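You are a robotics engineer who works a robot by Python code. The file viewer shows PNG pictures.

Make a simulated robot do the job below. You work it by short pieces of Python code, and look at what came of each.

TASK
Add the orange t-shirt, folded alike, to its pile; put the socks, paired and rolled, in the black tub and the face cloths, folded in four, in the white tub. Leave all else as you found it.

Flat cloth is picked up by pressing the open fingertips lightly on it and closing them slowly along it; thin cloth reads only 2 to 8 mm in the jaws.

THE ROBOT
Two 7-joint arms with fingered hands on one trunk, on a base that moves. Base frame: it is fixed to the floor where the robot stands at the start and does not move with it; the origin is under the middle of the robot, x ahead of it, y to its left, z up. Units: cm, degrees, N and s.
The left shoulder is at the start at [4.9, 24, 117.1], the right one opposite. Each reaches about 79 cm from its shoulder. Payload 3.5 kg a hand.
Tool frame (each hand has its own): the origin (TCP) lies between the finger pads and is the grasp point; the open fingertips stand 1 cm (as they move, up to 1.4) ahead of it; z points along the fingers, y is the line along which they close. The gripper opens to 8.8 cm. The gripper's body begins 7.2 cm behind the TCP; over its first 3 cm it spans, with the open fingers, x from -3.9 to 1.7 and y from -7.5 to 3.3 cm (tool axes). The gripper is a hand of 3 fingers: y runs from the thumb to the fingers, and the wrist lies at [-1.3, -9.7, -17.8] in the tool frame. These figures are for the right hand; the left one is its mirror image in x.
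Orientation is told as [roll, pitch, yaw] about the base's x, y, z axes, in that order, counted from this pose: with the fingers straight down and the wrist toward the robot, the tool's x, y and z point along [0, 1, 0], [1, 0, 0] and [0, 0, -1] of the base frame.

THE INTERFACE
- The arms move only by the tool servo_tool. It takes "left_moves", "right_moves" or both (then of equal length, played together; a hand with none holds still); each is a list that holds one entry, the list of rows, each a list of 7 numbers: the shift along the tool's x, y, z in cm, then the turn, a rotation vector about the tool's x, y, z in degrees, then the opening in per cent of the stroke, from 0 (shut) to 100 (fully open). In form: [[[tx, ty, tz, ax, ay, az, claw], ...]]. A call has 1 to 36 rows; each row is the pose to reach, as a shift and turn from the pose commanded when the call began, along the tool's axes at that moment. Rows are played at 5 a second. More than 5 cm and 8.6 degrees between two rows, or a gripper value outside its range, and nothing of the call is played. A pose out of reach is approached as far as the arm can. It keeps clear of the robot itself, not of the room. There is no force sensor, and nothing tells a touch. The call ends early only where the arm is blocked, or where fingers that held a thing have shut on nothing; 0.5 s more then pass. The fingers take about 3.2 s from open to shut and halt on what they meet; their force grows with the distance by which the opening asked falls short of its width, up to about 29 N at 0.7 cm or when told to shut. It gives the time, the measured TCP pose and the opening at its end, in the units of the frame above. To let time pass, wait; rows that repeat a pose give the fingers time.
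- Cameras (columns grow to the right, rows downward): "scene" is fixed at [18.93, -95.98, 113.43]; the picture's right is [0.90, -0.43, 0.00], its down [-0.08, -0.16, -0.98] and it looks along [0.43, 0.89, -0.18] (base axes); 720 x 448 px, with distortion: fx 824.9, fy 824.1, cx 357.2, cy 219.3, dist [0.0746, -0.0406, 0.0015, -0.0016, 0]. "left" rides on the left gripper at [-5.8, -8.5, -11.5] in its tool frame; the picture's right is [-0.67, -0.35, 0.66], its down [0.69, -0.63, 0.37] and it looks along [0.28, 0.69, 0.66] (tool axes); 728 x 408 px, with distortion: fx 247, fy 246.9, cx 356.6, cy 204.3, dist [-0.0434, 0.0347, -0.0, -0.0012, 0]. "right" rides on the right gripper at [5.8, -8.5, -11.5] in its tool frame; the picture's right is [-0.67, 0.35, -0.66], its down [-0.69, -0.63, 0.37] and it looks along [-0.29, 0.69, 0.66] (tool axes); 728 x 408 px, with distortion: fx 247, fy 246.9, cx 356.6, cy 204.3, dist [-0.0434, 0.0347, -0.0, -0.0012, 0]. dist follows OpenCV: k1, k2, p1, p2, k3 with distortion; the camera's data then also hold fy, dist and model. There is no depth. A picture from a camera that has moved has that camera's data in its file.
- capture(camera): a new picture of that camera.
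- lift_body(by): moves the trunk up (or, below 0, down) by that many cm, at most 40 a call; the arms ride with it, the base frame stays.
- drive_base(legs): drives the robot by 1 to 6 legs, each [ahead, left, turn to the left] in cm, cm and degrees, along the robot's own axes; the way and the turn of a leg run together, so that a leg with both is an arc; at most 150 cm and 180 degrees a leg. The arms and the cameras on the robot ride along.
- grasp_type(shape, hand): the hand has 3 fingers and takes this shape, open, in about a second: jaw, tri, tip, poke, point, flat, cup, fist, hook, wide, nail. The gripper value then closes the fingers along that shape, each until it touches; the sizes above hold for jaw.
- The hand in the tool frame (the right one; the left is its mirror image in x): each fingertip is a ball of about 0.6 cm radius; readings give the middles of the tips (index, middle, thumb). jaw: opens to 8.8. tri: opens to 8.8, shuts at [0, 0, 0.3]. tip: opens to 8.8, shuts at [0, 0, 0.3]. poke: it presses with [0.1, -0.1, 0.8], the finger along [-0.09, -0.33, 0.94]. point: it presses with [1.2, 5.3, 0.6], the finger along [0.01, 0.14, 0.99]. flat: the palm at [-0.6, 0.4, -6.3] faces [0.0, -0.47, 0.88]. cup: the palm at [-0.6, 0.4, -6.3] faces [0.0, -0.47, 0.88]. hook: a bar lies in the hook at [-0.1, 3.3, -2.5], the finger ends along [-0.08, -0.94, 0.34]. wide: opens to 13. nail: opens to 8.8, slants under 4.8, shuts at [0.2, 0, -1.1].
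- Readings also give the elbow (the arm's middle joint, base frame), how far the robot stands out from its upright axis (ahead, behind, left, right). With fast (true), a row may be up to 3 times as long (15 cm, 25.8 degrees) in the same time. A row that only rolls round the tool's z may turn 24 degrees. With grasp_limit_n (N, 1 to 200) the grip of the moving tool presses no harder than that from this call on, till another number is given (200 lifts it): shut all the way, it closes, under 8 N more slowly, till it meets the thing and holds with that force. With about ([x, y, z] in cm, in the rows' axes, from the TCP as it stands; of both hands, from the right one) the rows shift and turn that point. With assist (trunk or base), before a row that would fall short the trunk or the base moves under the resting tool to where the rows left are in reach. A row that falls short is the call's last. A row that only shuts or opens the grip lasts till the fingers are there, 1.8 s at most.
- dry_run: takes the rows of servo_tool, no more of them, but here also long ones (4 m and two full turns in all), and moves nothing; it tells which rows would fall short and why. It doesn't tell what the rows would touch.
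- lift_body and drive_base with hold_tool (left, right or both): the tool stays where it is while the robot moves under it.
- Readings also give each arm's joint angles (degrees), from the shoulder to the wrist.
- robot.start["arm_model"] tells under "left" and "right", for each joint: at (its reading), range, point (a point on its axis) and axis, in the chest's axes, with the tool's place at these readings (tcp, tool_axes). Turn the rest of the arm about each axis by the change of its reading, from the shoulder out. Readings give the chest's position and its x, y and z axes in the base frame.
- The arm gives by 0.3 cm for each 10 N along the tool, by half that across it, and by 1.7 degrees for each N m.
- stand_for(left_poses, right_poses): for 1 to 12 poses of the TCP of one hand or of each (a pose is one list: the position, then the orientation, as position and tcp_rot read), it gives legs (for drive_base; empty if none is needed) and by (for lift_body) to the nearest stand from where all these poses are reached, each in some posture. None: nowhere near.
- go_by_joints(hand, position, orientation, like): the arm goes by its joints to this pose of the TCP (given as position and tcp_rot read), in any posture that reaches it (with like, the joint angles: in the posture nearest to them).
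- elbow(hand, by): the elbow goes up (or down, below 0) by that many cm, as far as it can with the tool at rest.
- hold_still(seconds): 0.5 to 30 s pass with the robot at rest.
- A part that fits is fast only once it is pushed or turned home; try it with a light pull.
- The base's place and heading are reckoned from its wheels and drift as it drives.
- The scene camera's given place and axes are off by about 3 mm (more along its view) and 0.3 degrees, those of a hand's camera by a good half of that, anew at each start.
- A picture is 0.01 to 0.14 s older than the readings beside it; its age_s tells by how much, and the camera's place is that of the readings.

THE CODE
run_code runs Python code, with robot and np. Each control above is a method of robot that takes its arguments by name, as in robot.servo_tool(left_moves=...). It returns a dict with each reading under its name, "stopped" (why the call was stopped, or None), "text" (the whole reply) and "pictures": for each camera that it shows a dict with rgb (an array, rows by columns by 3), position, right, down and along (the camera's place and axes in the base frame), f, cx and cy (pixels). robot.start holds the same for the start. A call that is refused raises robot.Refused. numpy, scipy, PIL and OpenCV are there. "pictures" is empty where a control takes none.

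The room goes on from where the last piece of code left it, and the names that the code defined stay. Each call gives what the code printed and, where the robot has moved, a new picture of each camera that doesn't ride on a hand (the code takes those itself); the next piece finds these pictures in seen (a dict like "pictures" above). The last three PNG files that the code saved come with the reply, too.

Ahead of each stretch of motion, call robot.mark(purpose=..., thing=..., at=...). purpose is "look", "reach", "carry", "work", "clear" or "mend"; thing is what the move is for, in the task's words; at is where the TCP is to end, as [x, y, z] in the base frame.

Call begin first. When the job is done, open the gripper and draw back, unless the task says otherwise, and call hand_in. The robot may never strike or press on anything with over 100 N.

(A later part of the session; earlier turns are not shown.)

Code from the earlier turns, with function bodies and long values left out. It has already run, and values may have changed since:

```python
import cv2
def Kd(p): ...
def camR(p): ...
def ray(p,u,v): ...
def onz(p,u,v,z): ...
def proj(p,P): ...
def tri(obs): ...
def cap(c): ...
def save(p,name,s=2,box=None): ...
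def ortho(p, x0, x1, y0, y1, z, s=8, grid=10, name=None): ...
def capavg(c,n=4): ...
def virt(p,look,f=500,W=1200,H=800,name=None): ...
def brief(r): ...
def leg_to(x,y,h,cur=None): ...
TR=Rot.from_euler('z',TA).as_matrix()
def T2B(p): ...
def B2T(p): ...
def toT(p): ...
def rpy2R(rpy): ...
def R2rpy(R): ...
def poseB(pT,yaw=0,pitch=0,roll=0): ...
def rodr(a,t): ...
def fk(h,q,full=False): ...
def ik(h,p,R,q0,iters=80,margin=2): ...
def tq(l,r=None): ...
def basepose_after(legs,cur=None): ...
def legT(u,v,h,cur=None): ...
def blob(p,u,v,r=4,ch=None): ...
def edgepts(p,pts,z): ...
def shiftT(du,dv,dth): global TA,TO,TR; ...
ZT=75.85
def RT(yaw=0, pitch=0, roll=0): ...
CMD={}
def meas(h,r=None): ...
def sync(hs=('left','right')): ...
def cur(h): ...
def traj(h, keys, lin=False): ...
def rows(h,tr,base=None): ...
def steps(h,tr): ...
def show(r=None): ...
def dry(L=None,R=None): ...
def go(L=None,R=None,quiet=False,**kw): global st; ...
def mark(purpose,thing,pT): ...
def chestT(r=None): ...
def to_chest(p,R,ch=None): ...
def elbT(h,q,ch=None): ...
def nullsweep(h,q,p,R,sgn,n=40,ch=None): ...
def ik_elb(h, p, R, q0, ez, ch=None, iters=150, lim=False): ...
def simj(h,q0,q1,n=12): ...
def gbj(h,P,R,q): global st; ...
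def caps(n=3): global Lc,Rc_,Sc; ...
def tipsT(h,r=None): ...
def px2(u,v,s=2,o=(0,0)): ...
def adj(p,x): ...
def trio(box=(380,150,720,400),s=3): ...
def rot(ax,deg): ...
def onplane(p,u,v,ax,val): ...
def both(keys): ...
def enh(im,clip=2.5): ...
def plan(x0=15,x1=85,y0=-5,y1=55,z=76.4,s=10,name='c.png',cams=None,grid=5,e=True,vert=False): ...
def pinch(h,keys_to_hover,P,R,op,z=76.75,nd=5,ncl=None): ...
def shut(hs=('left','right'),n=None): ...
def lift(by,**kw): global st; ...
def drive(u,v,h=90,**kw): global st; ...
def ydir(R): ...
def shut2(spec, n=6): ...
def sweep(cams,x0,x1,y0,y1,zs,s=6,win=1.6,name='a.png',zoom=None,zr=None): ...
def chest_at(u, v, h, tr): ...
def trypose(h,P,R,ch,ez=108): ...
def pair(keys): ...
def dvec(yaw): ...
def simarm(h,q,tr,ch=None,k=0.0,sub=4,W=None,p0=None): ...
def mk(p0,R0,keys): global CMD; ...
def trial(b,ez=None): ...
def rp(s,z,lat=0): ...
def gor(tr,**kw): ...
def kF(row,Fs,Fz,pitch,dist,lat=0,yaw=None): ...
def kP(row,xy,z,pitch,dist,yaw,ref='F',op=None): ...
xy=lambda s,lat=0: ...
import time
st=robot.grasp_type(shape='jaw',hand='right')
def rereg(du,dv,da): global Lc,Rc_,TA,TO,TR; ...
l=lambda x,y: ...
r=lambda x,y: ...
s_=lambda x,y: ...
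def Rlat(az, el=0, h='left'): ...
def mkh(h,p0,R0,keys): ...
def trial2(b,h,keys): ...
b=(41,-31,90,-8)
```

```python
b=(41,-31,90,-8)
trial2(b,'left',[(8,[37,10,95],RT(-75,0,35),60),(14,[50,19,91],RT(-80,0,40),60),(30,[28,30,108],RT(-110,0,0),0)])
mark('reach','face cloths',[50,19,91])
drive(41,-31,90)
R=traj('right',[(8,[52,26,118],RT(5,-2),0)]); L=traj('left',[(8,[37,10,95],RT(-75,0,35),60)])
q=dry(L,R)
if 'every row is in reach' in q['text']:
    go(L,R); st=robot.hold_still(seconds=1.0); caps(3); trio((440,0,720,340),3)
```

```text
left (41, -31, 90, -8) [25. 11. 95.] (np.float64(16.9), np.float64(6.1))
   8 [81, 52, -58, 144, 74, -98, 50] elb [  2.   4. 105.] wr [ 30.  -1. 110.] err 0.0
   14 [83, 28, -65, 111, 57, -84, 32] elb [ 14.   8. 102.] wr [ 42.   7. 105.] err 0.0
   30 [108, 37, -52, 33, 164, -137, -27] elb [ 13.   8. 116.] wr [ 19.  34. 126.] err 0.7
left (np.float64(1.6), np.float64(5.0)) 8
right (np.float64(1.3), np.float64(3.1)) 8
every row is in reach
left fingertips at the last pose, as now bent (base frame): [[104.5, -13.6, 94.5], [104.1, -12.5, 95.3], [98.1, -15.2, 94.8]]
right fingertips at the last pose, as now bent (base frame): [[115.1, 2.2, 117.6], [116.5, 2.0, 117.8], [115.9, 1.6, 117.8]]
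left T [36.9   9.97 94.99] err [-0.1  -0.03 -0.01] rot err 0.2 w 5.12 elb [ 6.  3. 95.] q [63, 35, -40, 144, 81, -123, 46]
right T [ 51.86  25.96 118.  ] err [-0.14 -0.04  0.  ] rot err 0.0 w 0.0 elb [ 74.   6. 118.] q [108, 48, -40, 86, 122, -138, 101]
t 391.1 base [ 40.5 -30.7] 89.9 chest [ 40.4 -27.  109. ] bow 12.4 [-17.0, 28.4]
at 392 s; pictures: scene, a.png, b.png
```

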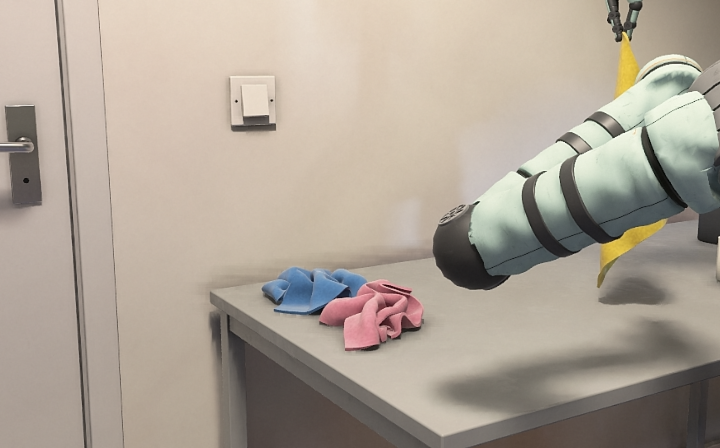

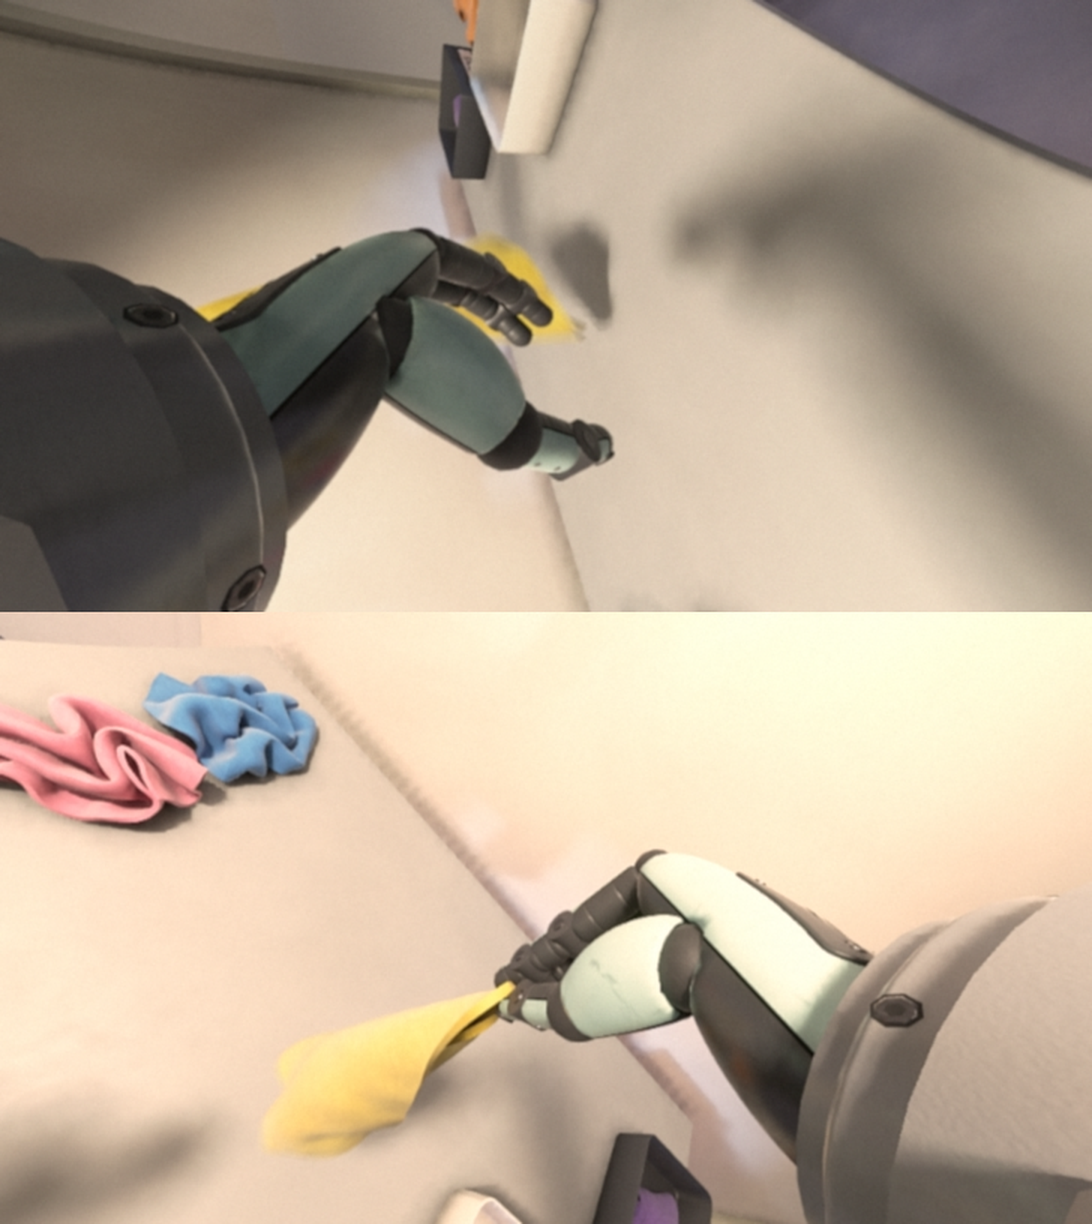

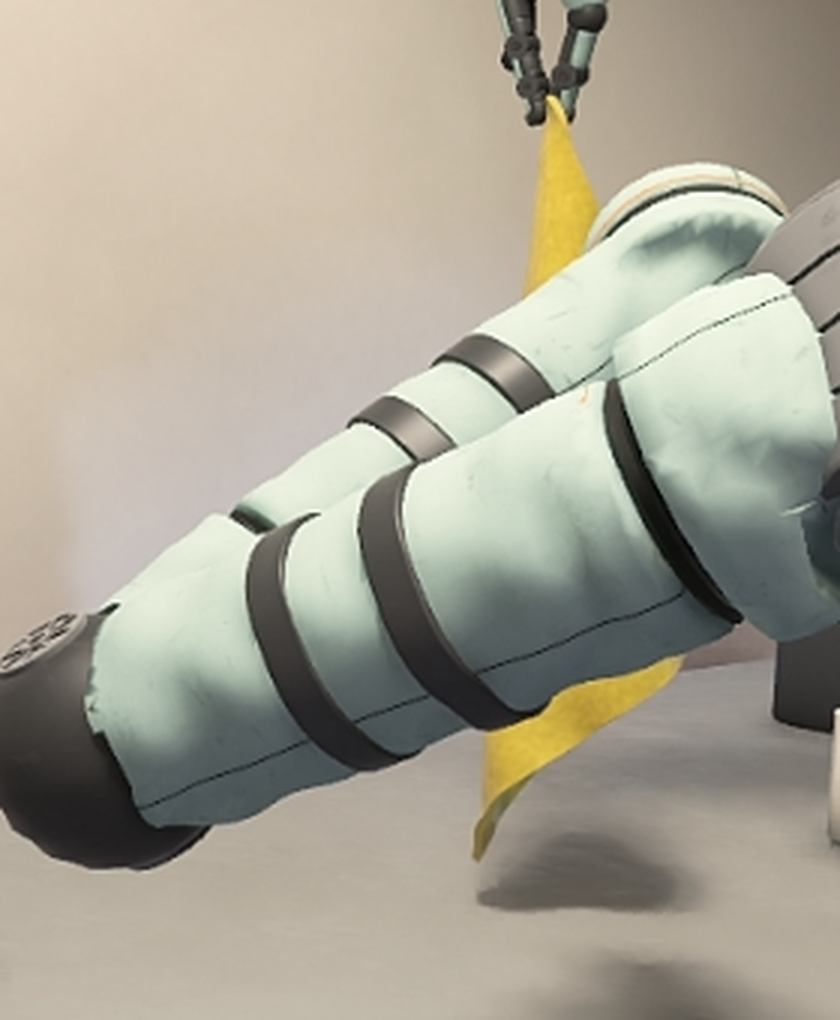

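```python
time.sleep(2)
caps(2)
q=dict(Rc_); q['rgb']=np.clip((Rc_['rgb'].astype(float)-[150,120,40])*[2.4,2.0,1.4],0,255).astype(np.uint8)
save(q,'a.png',7,(160,230,370,380)); save(Lc,'b.png',7,(280,130,430,250))
```

```text
at 396 s; pictures: a.png, b.png
```

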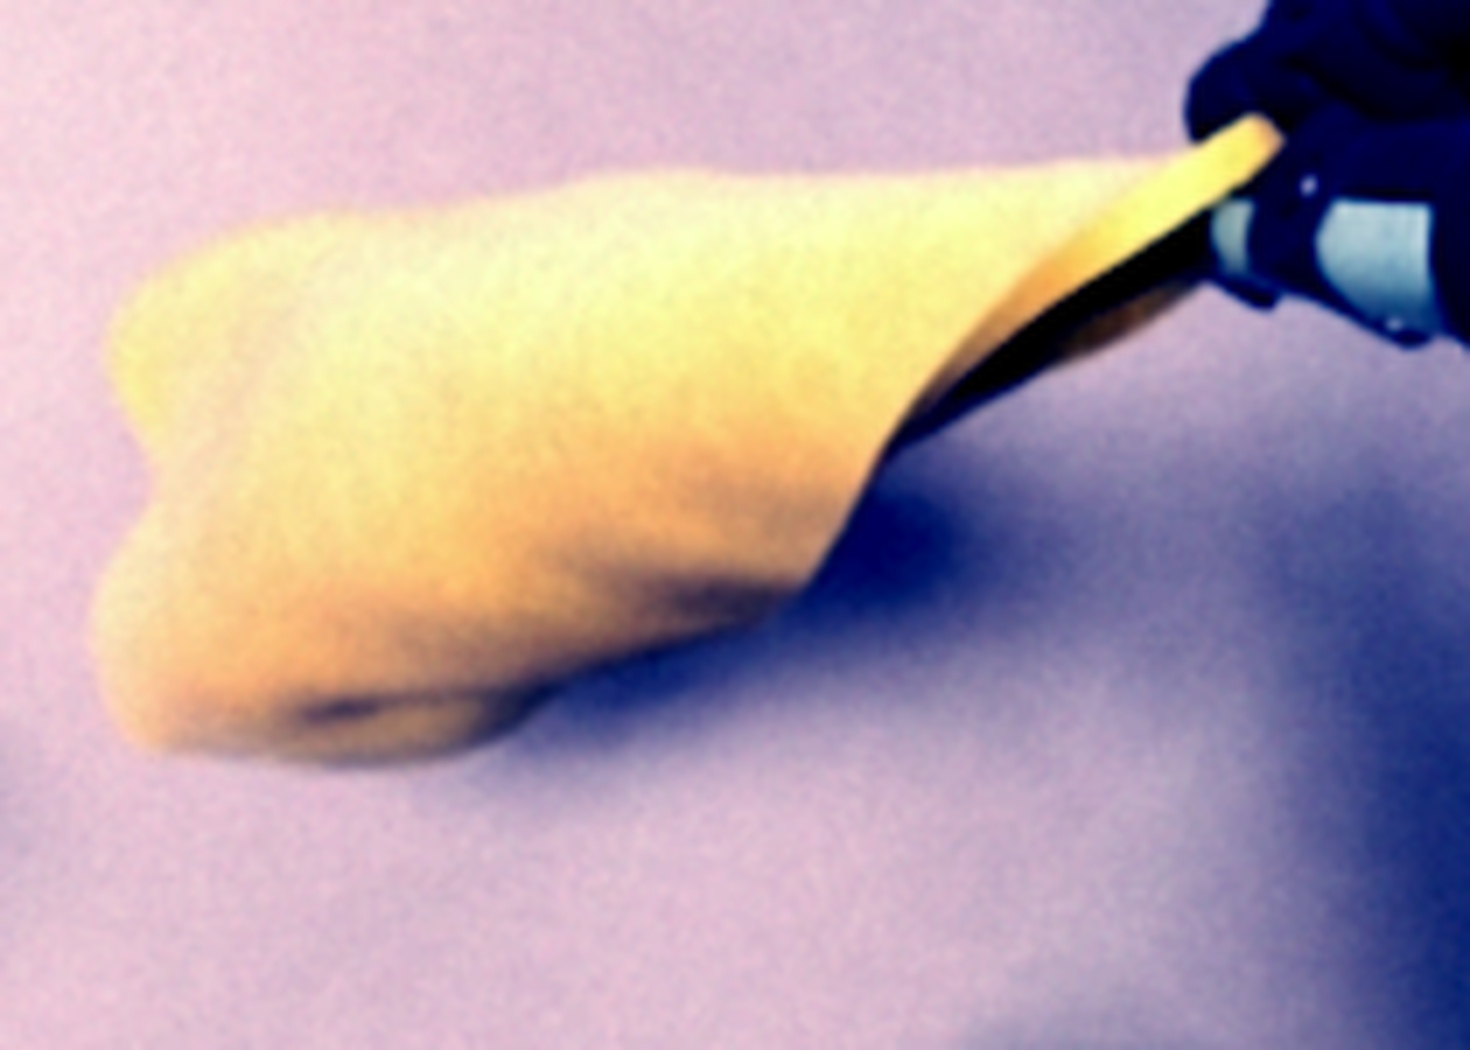

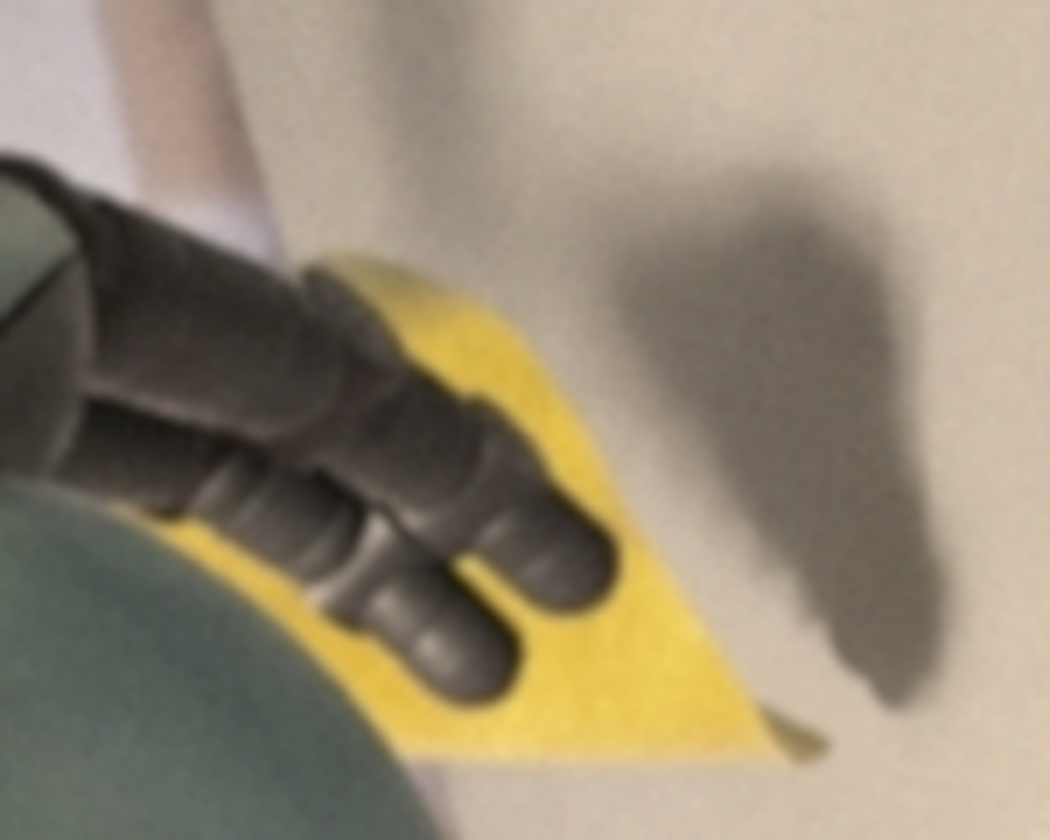

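```python
mark('work','face cloths',[36.7,32.3,78])
B0=np.array([65,4.,0]); d=dvec(45)
P=lambda s,z:B0+s*d+np.array([0,0,ZT+z])
R1=traj('right',[(14,P(-4,41),RT(25,5),0)])
L1=traj('left',[(14,[22,9,97],RT(-50,-10),45)])
R2=mk(R1[-1][0],R1[-1][1],[(6,P(5,36.5),RT(25,0),0),(14,P(18.5,24.5),RT(25,-5),0)]); R2=[(p,r,0) for p,r,_ in R2]
R3=mk(R2[-1][0],R2[-1][1],[(8,P(30.5,12),RT(25,-8),0),(14,P(39.5,2.5),RT(25,-10),0)]); R3=[(p,r,0) for p,r,_ in R3]
o=simarm('right',st['right_joint angles'],R1+R2+R3)
for i in (13,27,41): print(o[i][0].round(0),o[i][1].round(0),o[i][2].round(2),o[i][3].round(0))
print(simarm('left',st['left_joint angles'],L1)[-1])
q=dry(None,R1+R2+R3)
if 'every row is in reach' in q['text']:
    go(L1+[L1[-1]]*14,R1+R2); caps(1); trio((440,60,720,400),3)
```

```text
[  51.   90.   30.  130.  160. -128.   85.] [ 93. -13. 113.] 0.0 [ 74.  -8. 134.]
[  77.   54.  -35.  122.  110. -120.   89.] [ 81.   4. 106.] 0.0 [ 56.  10. 119.]
[ 76.  12. -46.  57.  65. -84.  50.] [61.  6. 96.] 0.0 [41. 27. 98.]
(array([  55.68848432,   64.85586971,  -16.62356715,  133.81319199,
        124.18044966, -114.95685657,   59.12775199]), array([ -6.91164259,  -3.74926428, 102.12644558]), np.float64(1.521453454707665e-10), array([ 16.24113553,   5.8268261 , 116.19862861]))
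right (np.float64(2.6), np.float64(1.5)) 42
every row is in reach
right fingertips at the last pose, as now bent (base frame): [[100.0, 7.4, 78.0], [101.4, 7.7, 78.2], [100.9, 7.1, 78.2]]
left T [21.84  8.92 97.01] err [-0.16 -0.08  0.01] rot err 0.2 w 3.98 elb [ -7.  -4. 102.] q [56, 66, -16, 134, 125, -115, 59]
right T [ 51.75  17.03 100.4 ] err [-0.17 -0.05  0.05] rot err 0.2 w 0.0 elb [ 81.   4. 105.] q [76, 53, -33, 122, 112, -123, 91]
t 402.5 base [ 40.5 -30.7] 89.9 chest [ 40.3 -26.9 108.9] bow 12.5 [-17.0, 28.4]
at 403 s; pictures: scene, a.png, b.png
```

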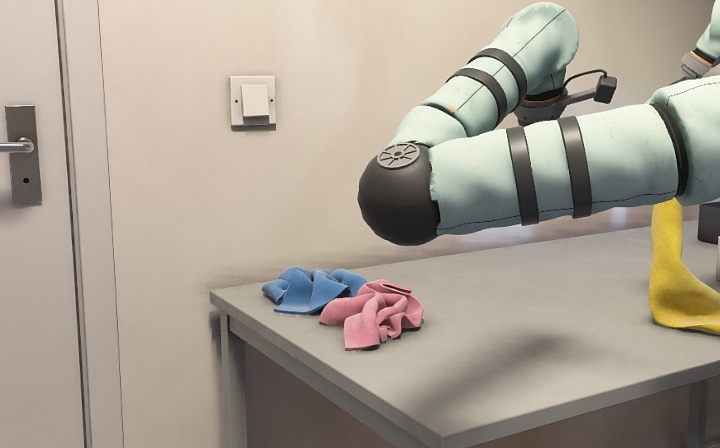

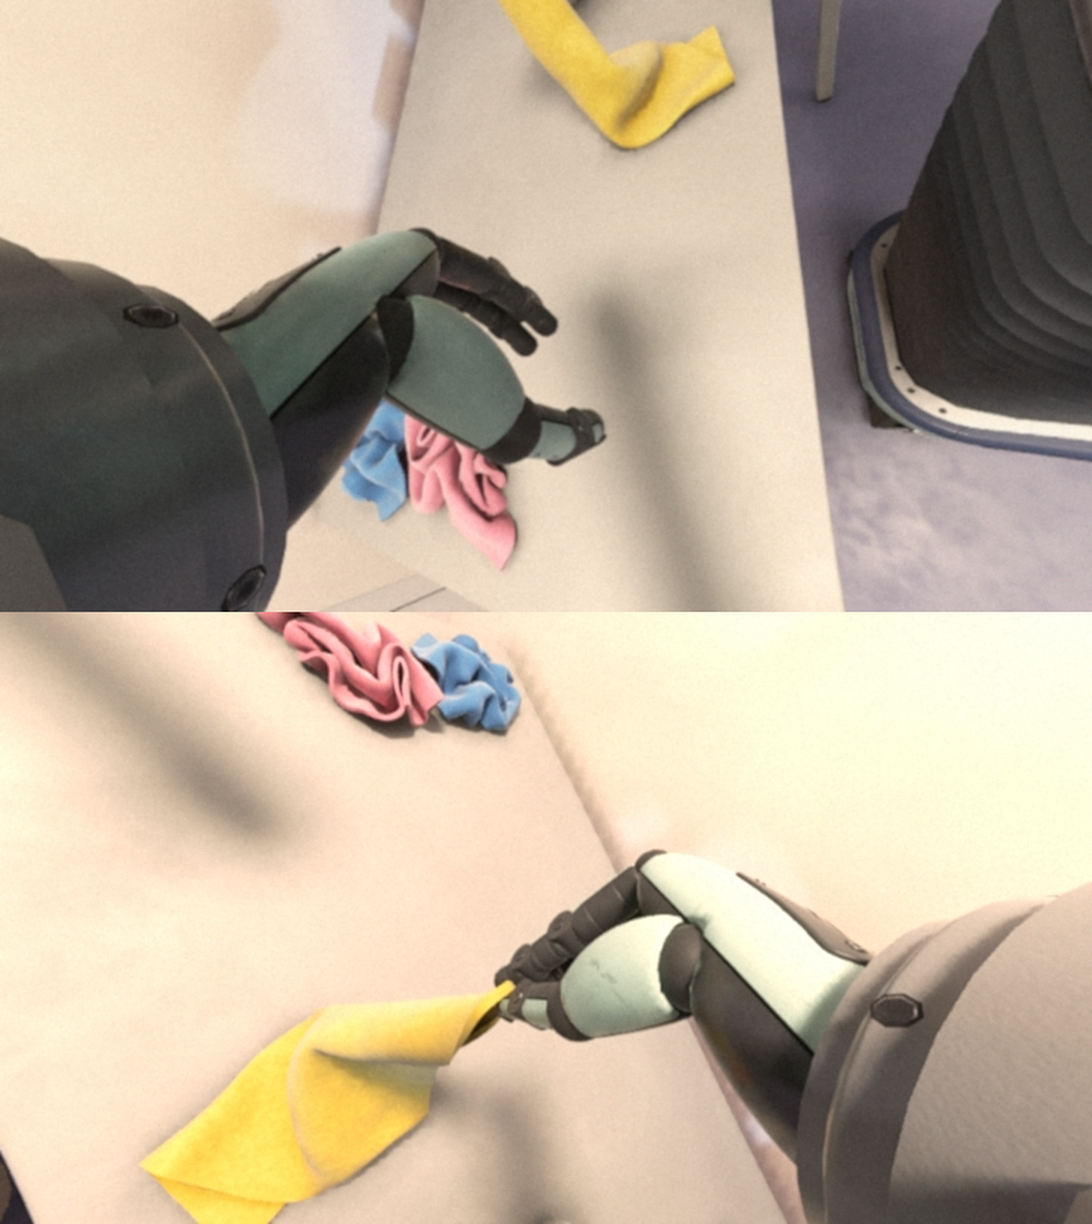

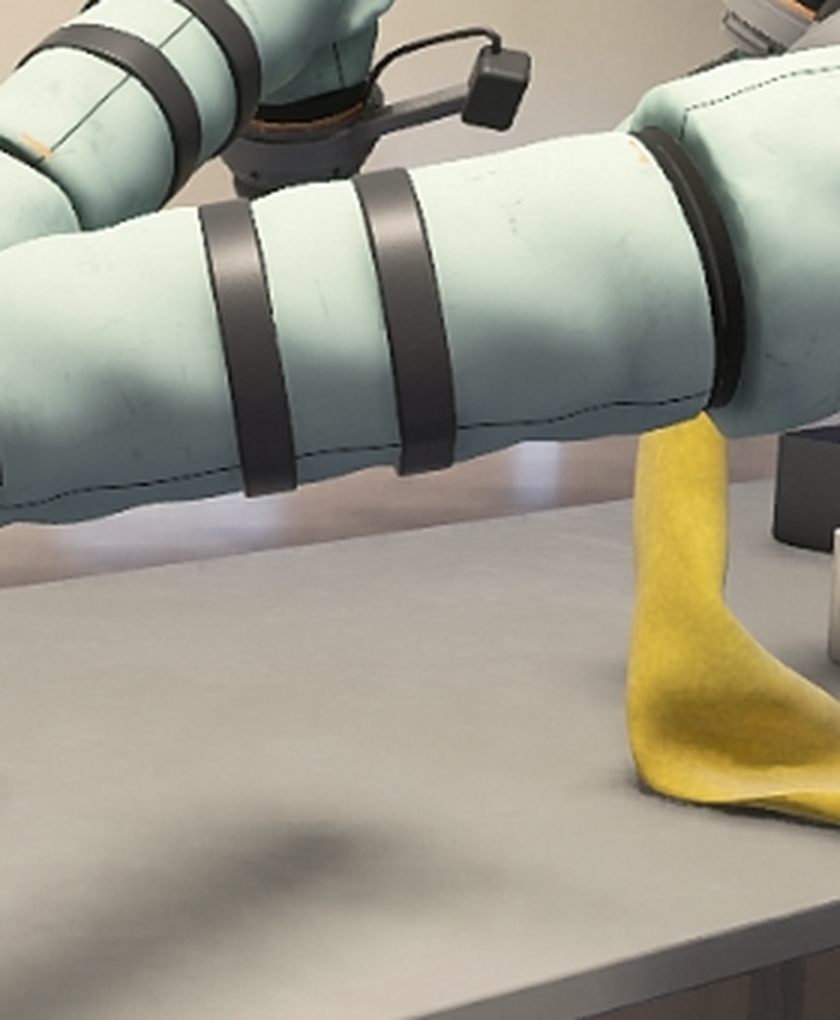

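```python
R3=traj('right',[(8,P(29.5,12),RT(25,-8),0),(14,P(38.5,2.5),RT(25,-12),0),(17,P(39.5,2.6),RT(25,-12),25),(21,P(39,9),RT(25,-10),40),(31,[62,26,95],RT(35,-18),45)])
gor(R3); caps(3); trio(); plan(25,80,-3,45,ZT+1.2,14)
```

```text
steps (np.float64(4.2), np.float64(1.3)) lowest elbow [66.  5. 95.] max err 0.00 qend [  69.   49.  -25.   91.  113. -127.   52.]
left T [21.82  9.   96.96] err [-0.18 -0.   -0.04] rot err 0.2 w 3.98 elb [ -7.  -4. 102.] q [56, 66, -16, 134, 125, -115, 59]
right T [61.8  25.98 95.02] err [-0.2  -0.02  0.02] rot err 0.3 w 4.0 elb [ 81.   3. 102.] q [70, 50, -26, 92, 113, -126, 52]
t 409.9 base [ 40.5 -30.7] 89.9 chest [ 40.3 -26.9 108.9] bow 12.5 [-17.0, 28.4]
at 410 s; pictures: scene, a.png, b.png, c.png
```

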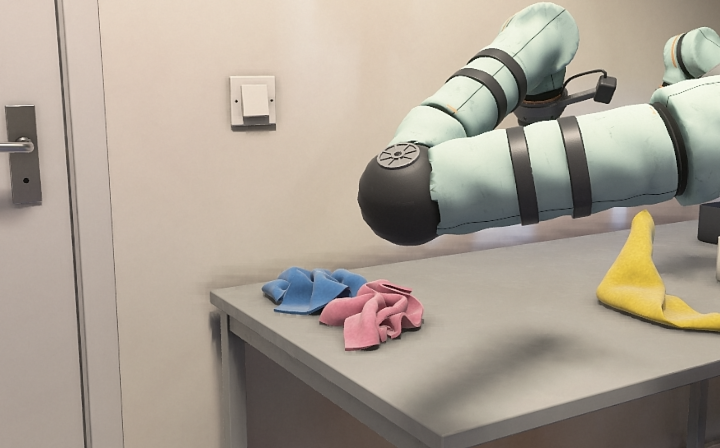

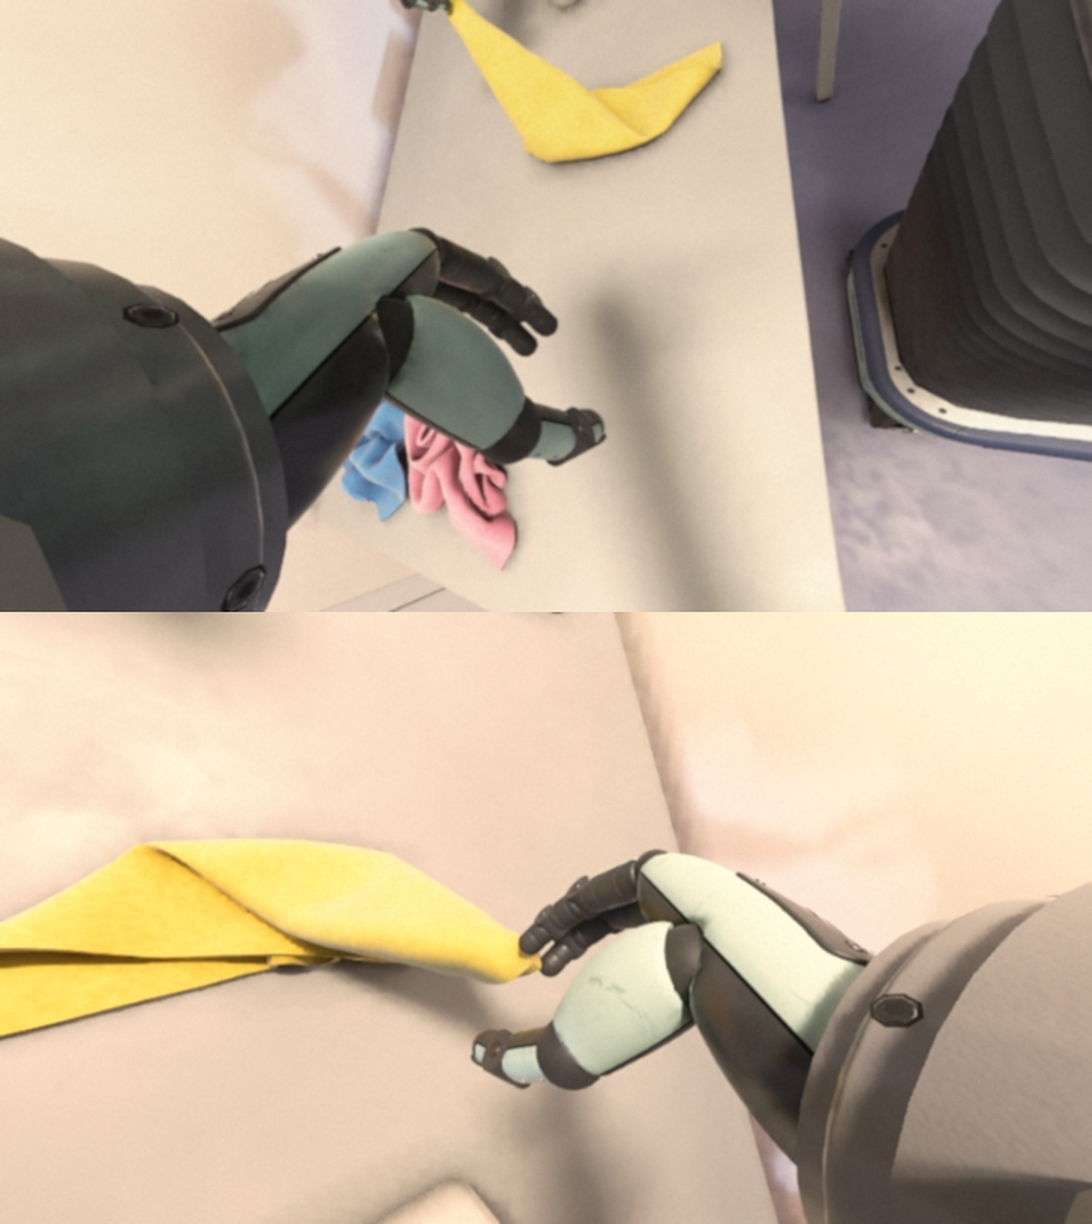

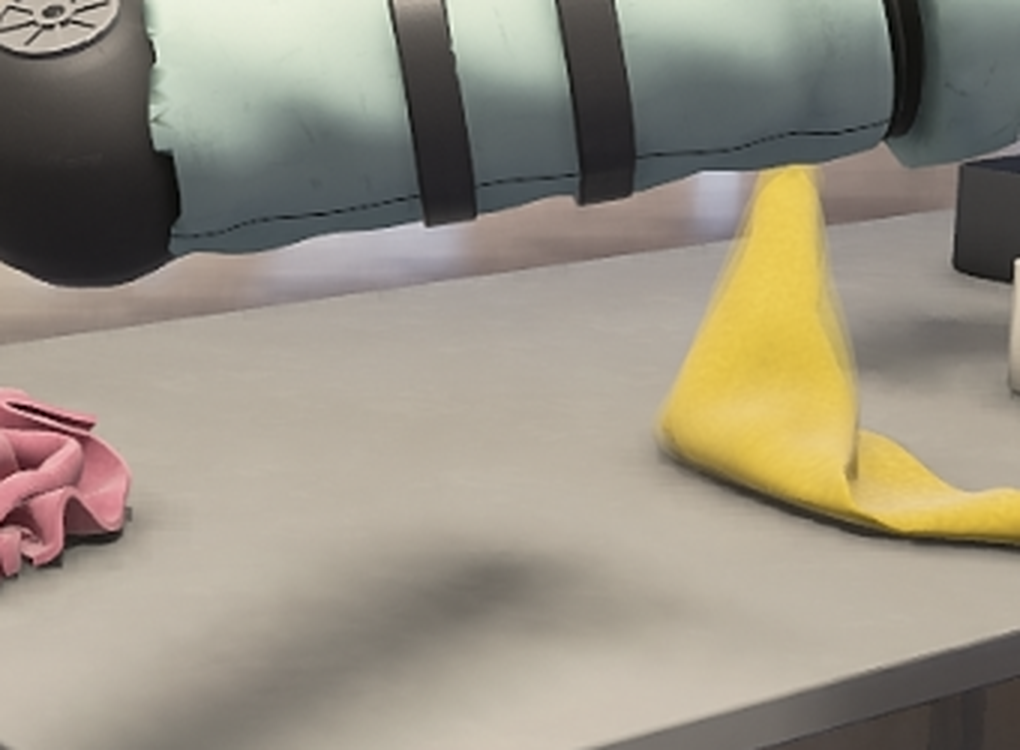

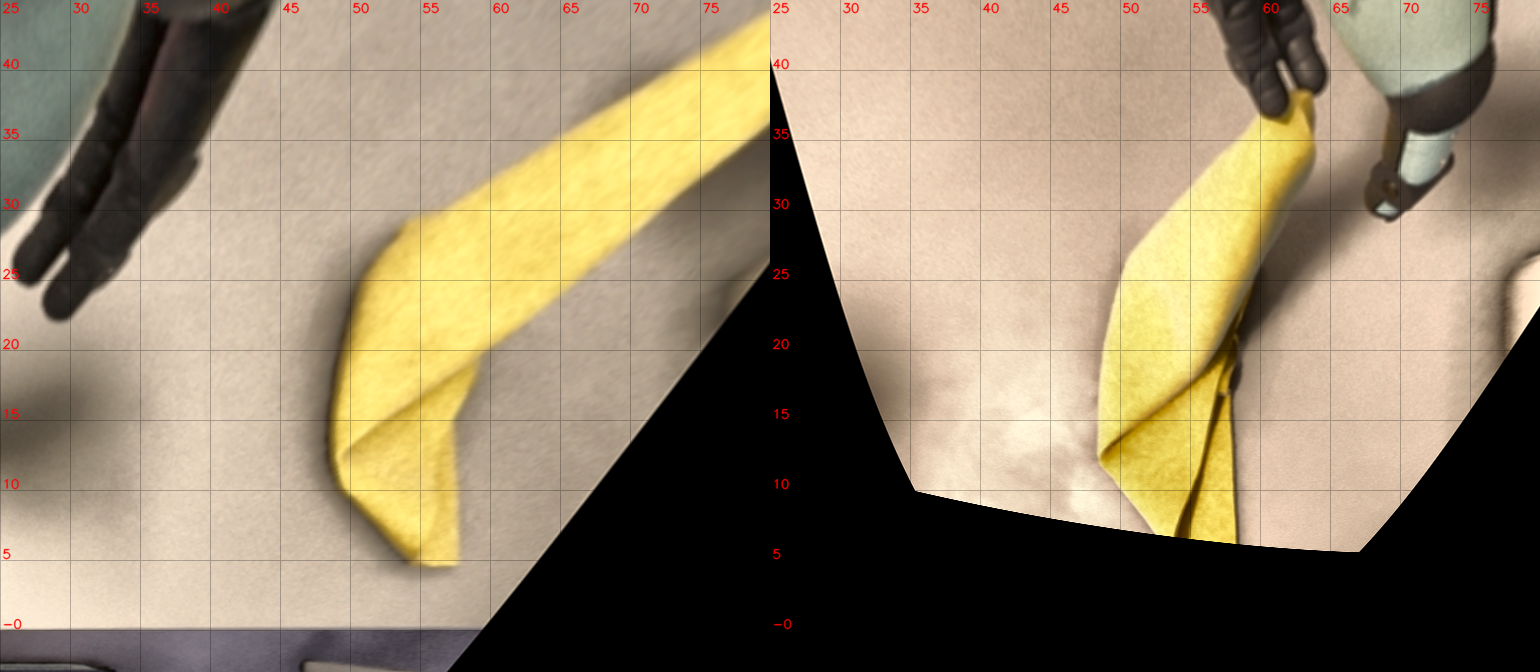

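```python
time.sleep(1.5)
caps(2); trio(); save(Rc_,'c.png',3.5,(0,110,420,320))
```

```text
at 411 s; pictures: a.png, b.png, c.png
```

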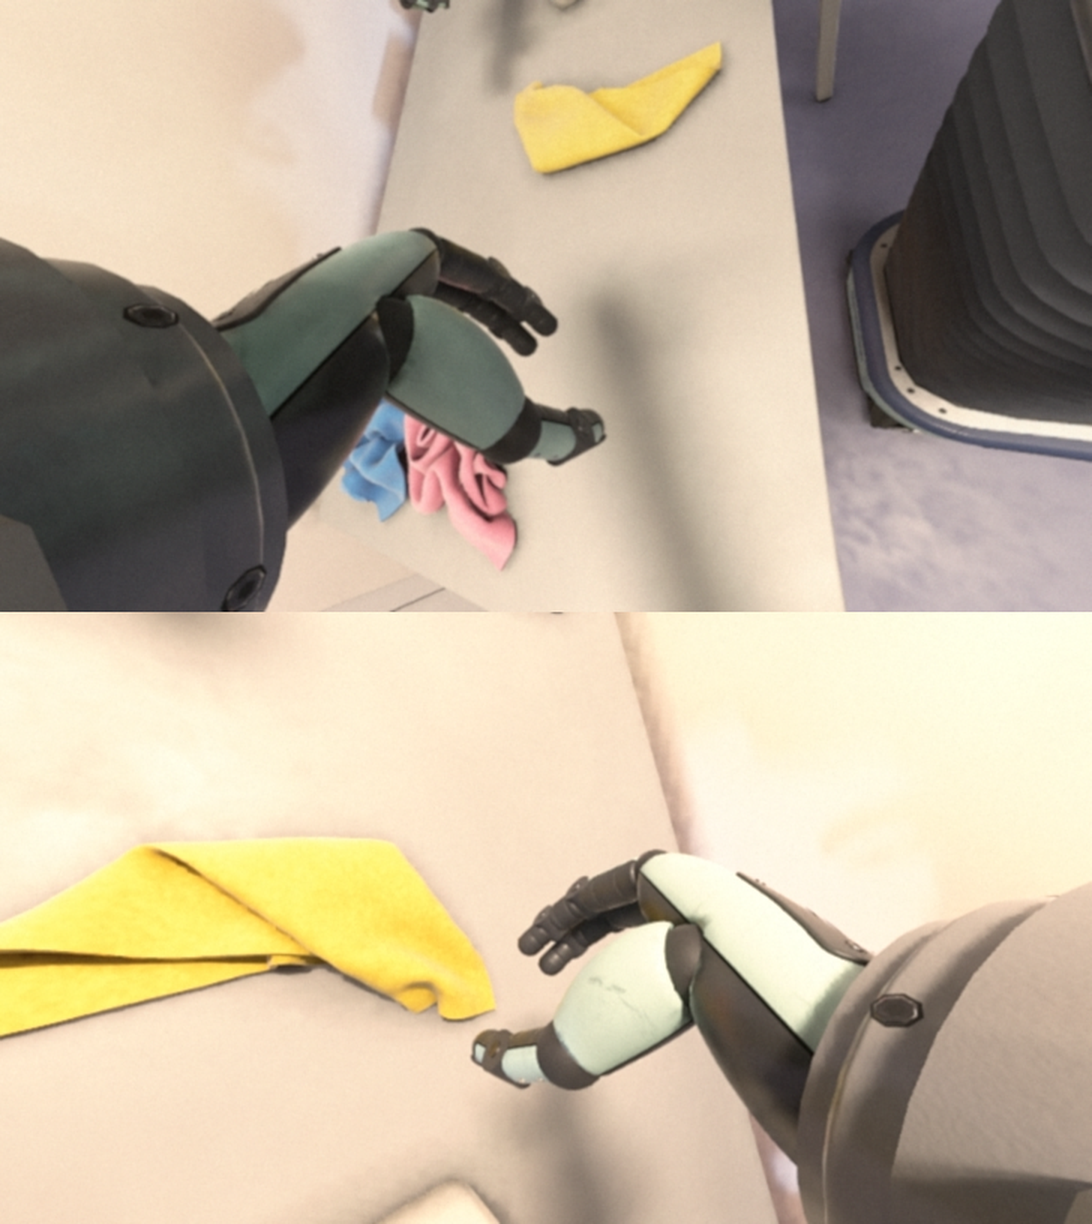

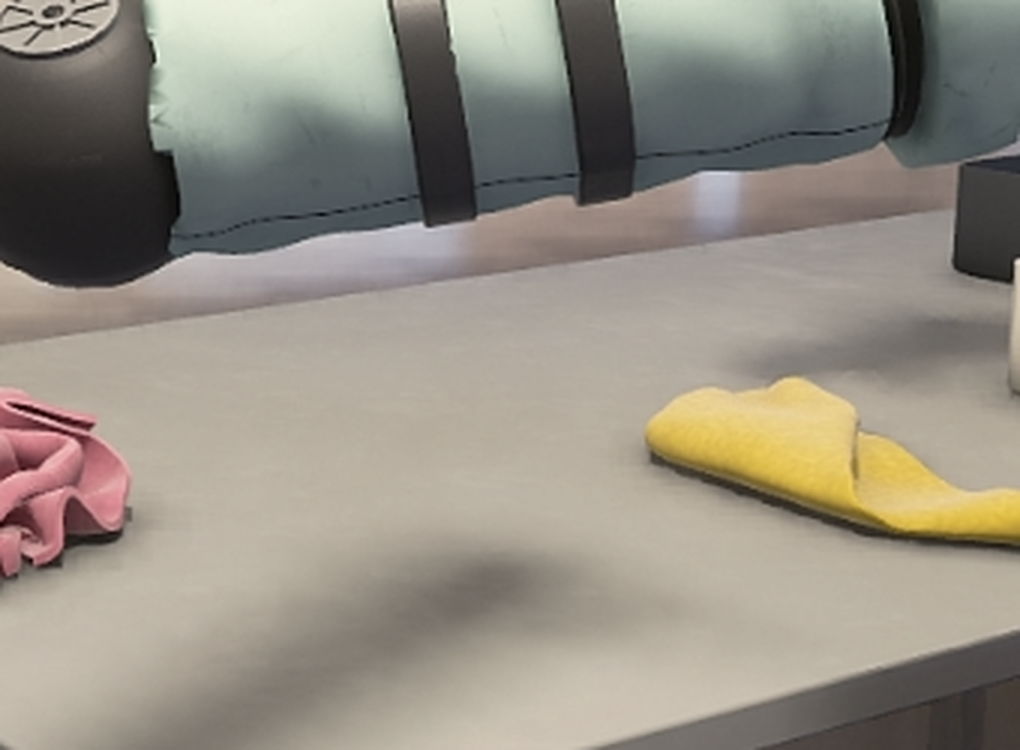

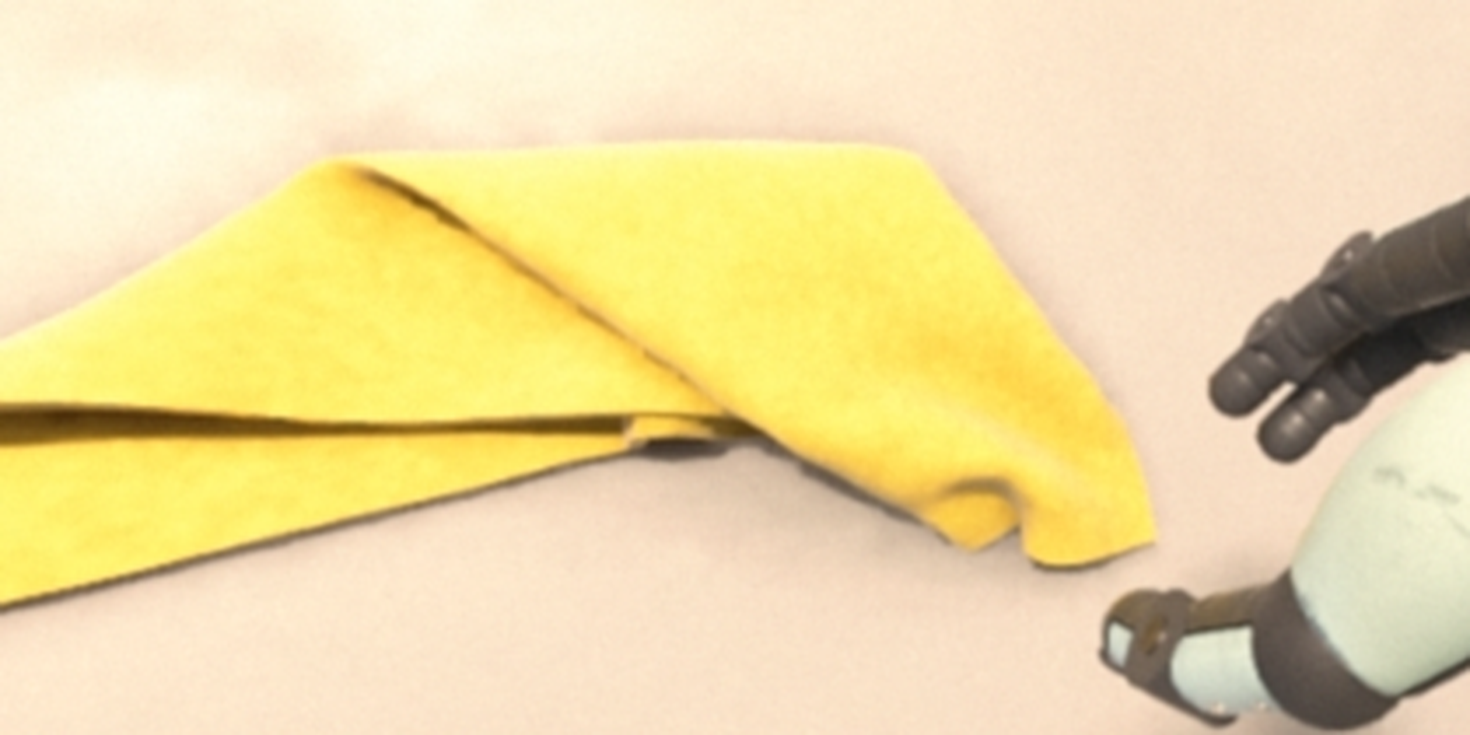

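```python
caps(8)
def boost(p):
    q=dict(p); g=p['rgb'].astype(np.float32); y=g[...,0]*0.3+g[...,1]*0.7
    bl=cv2.GaussianBlur(y,(0,0),5); d=np.clip((y-bl)*3.0,-90,60)
    q['rgb']=np.clip(g*0.8+d[...,None],0,255).astype(np.uint8); return q
plan(42,72,0,38,ZT+1.2,24,name='a.png',cams=(boost(Lc),boost(Rc_)),e=False)
save(boost(Rc_),'b.png',9,(190,170,350,290)); save(boost(Lc),'c.png',9,(330,20,490,130))
```

```text
at 411 s; pictures: a.png, b.png, c.png
```

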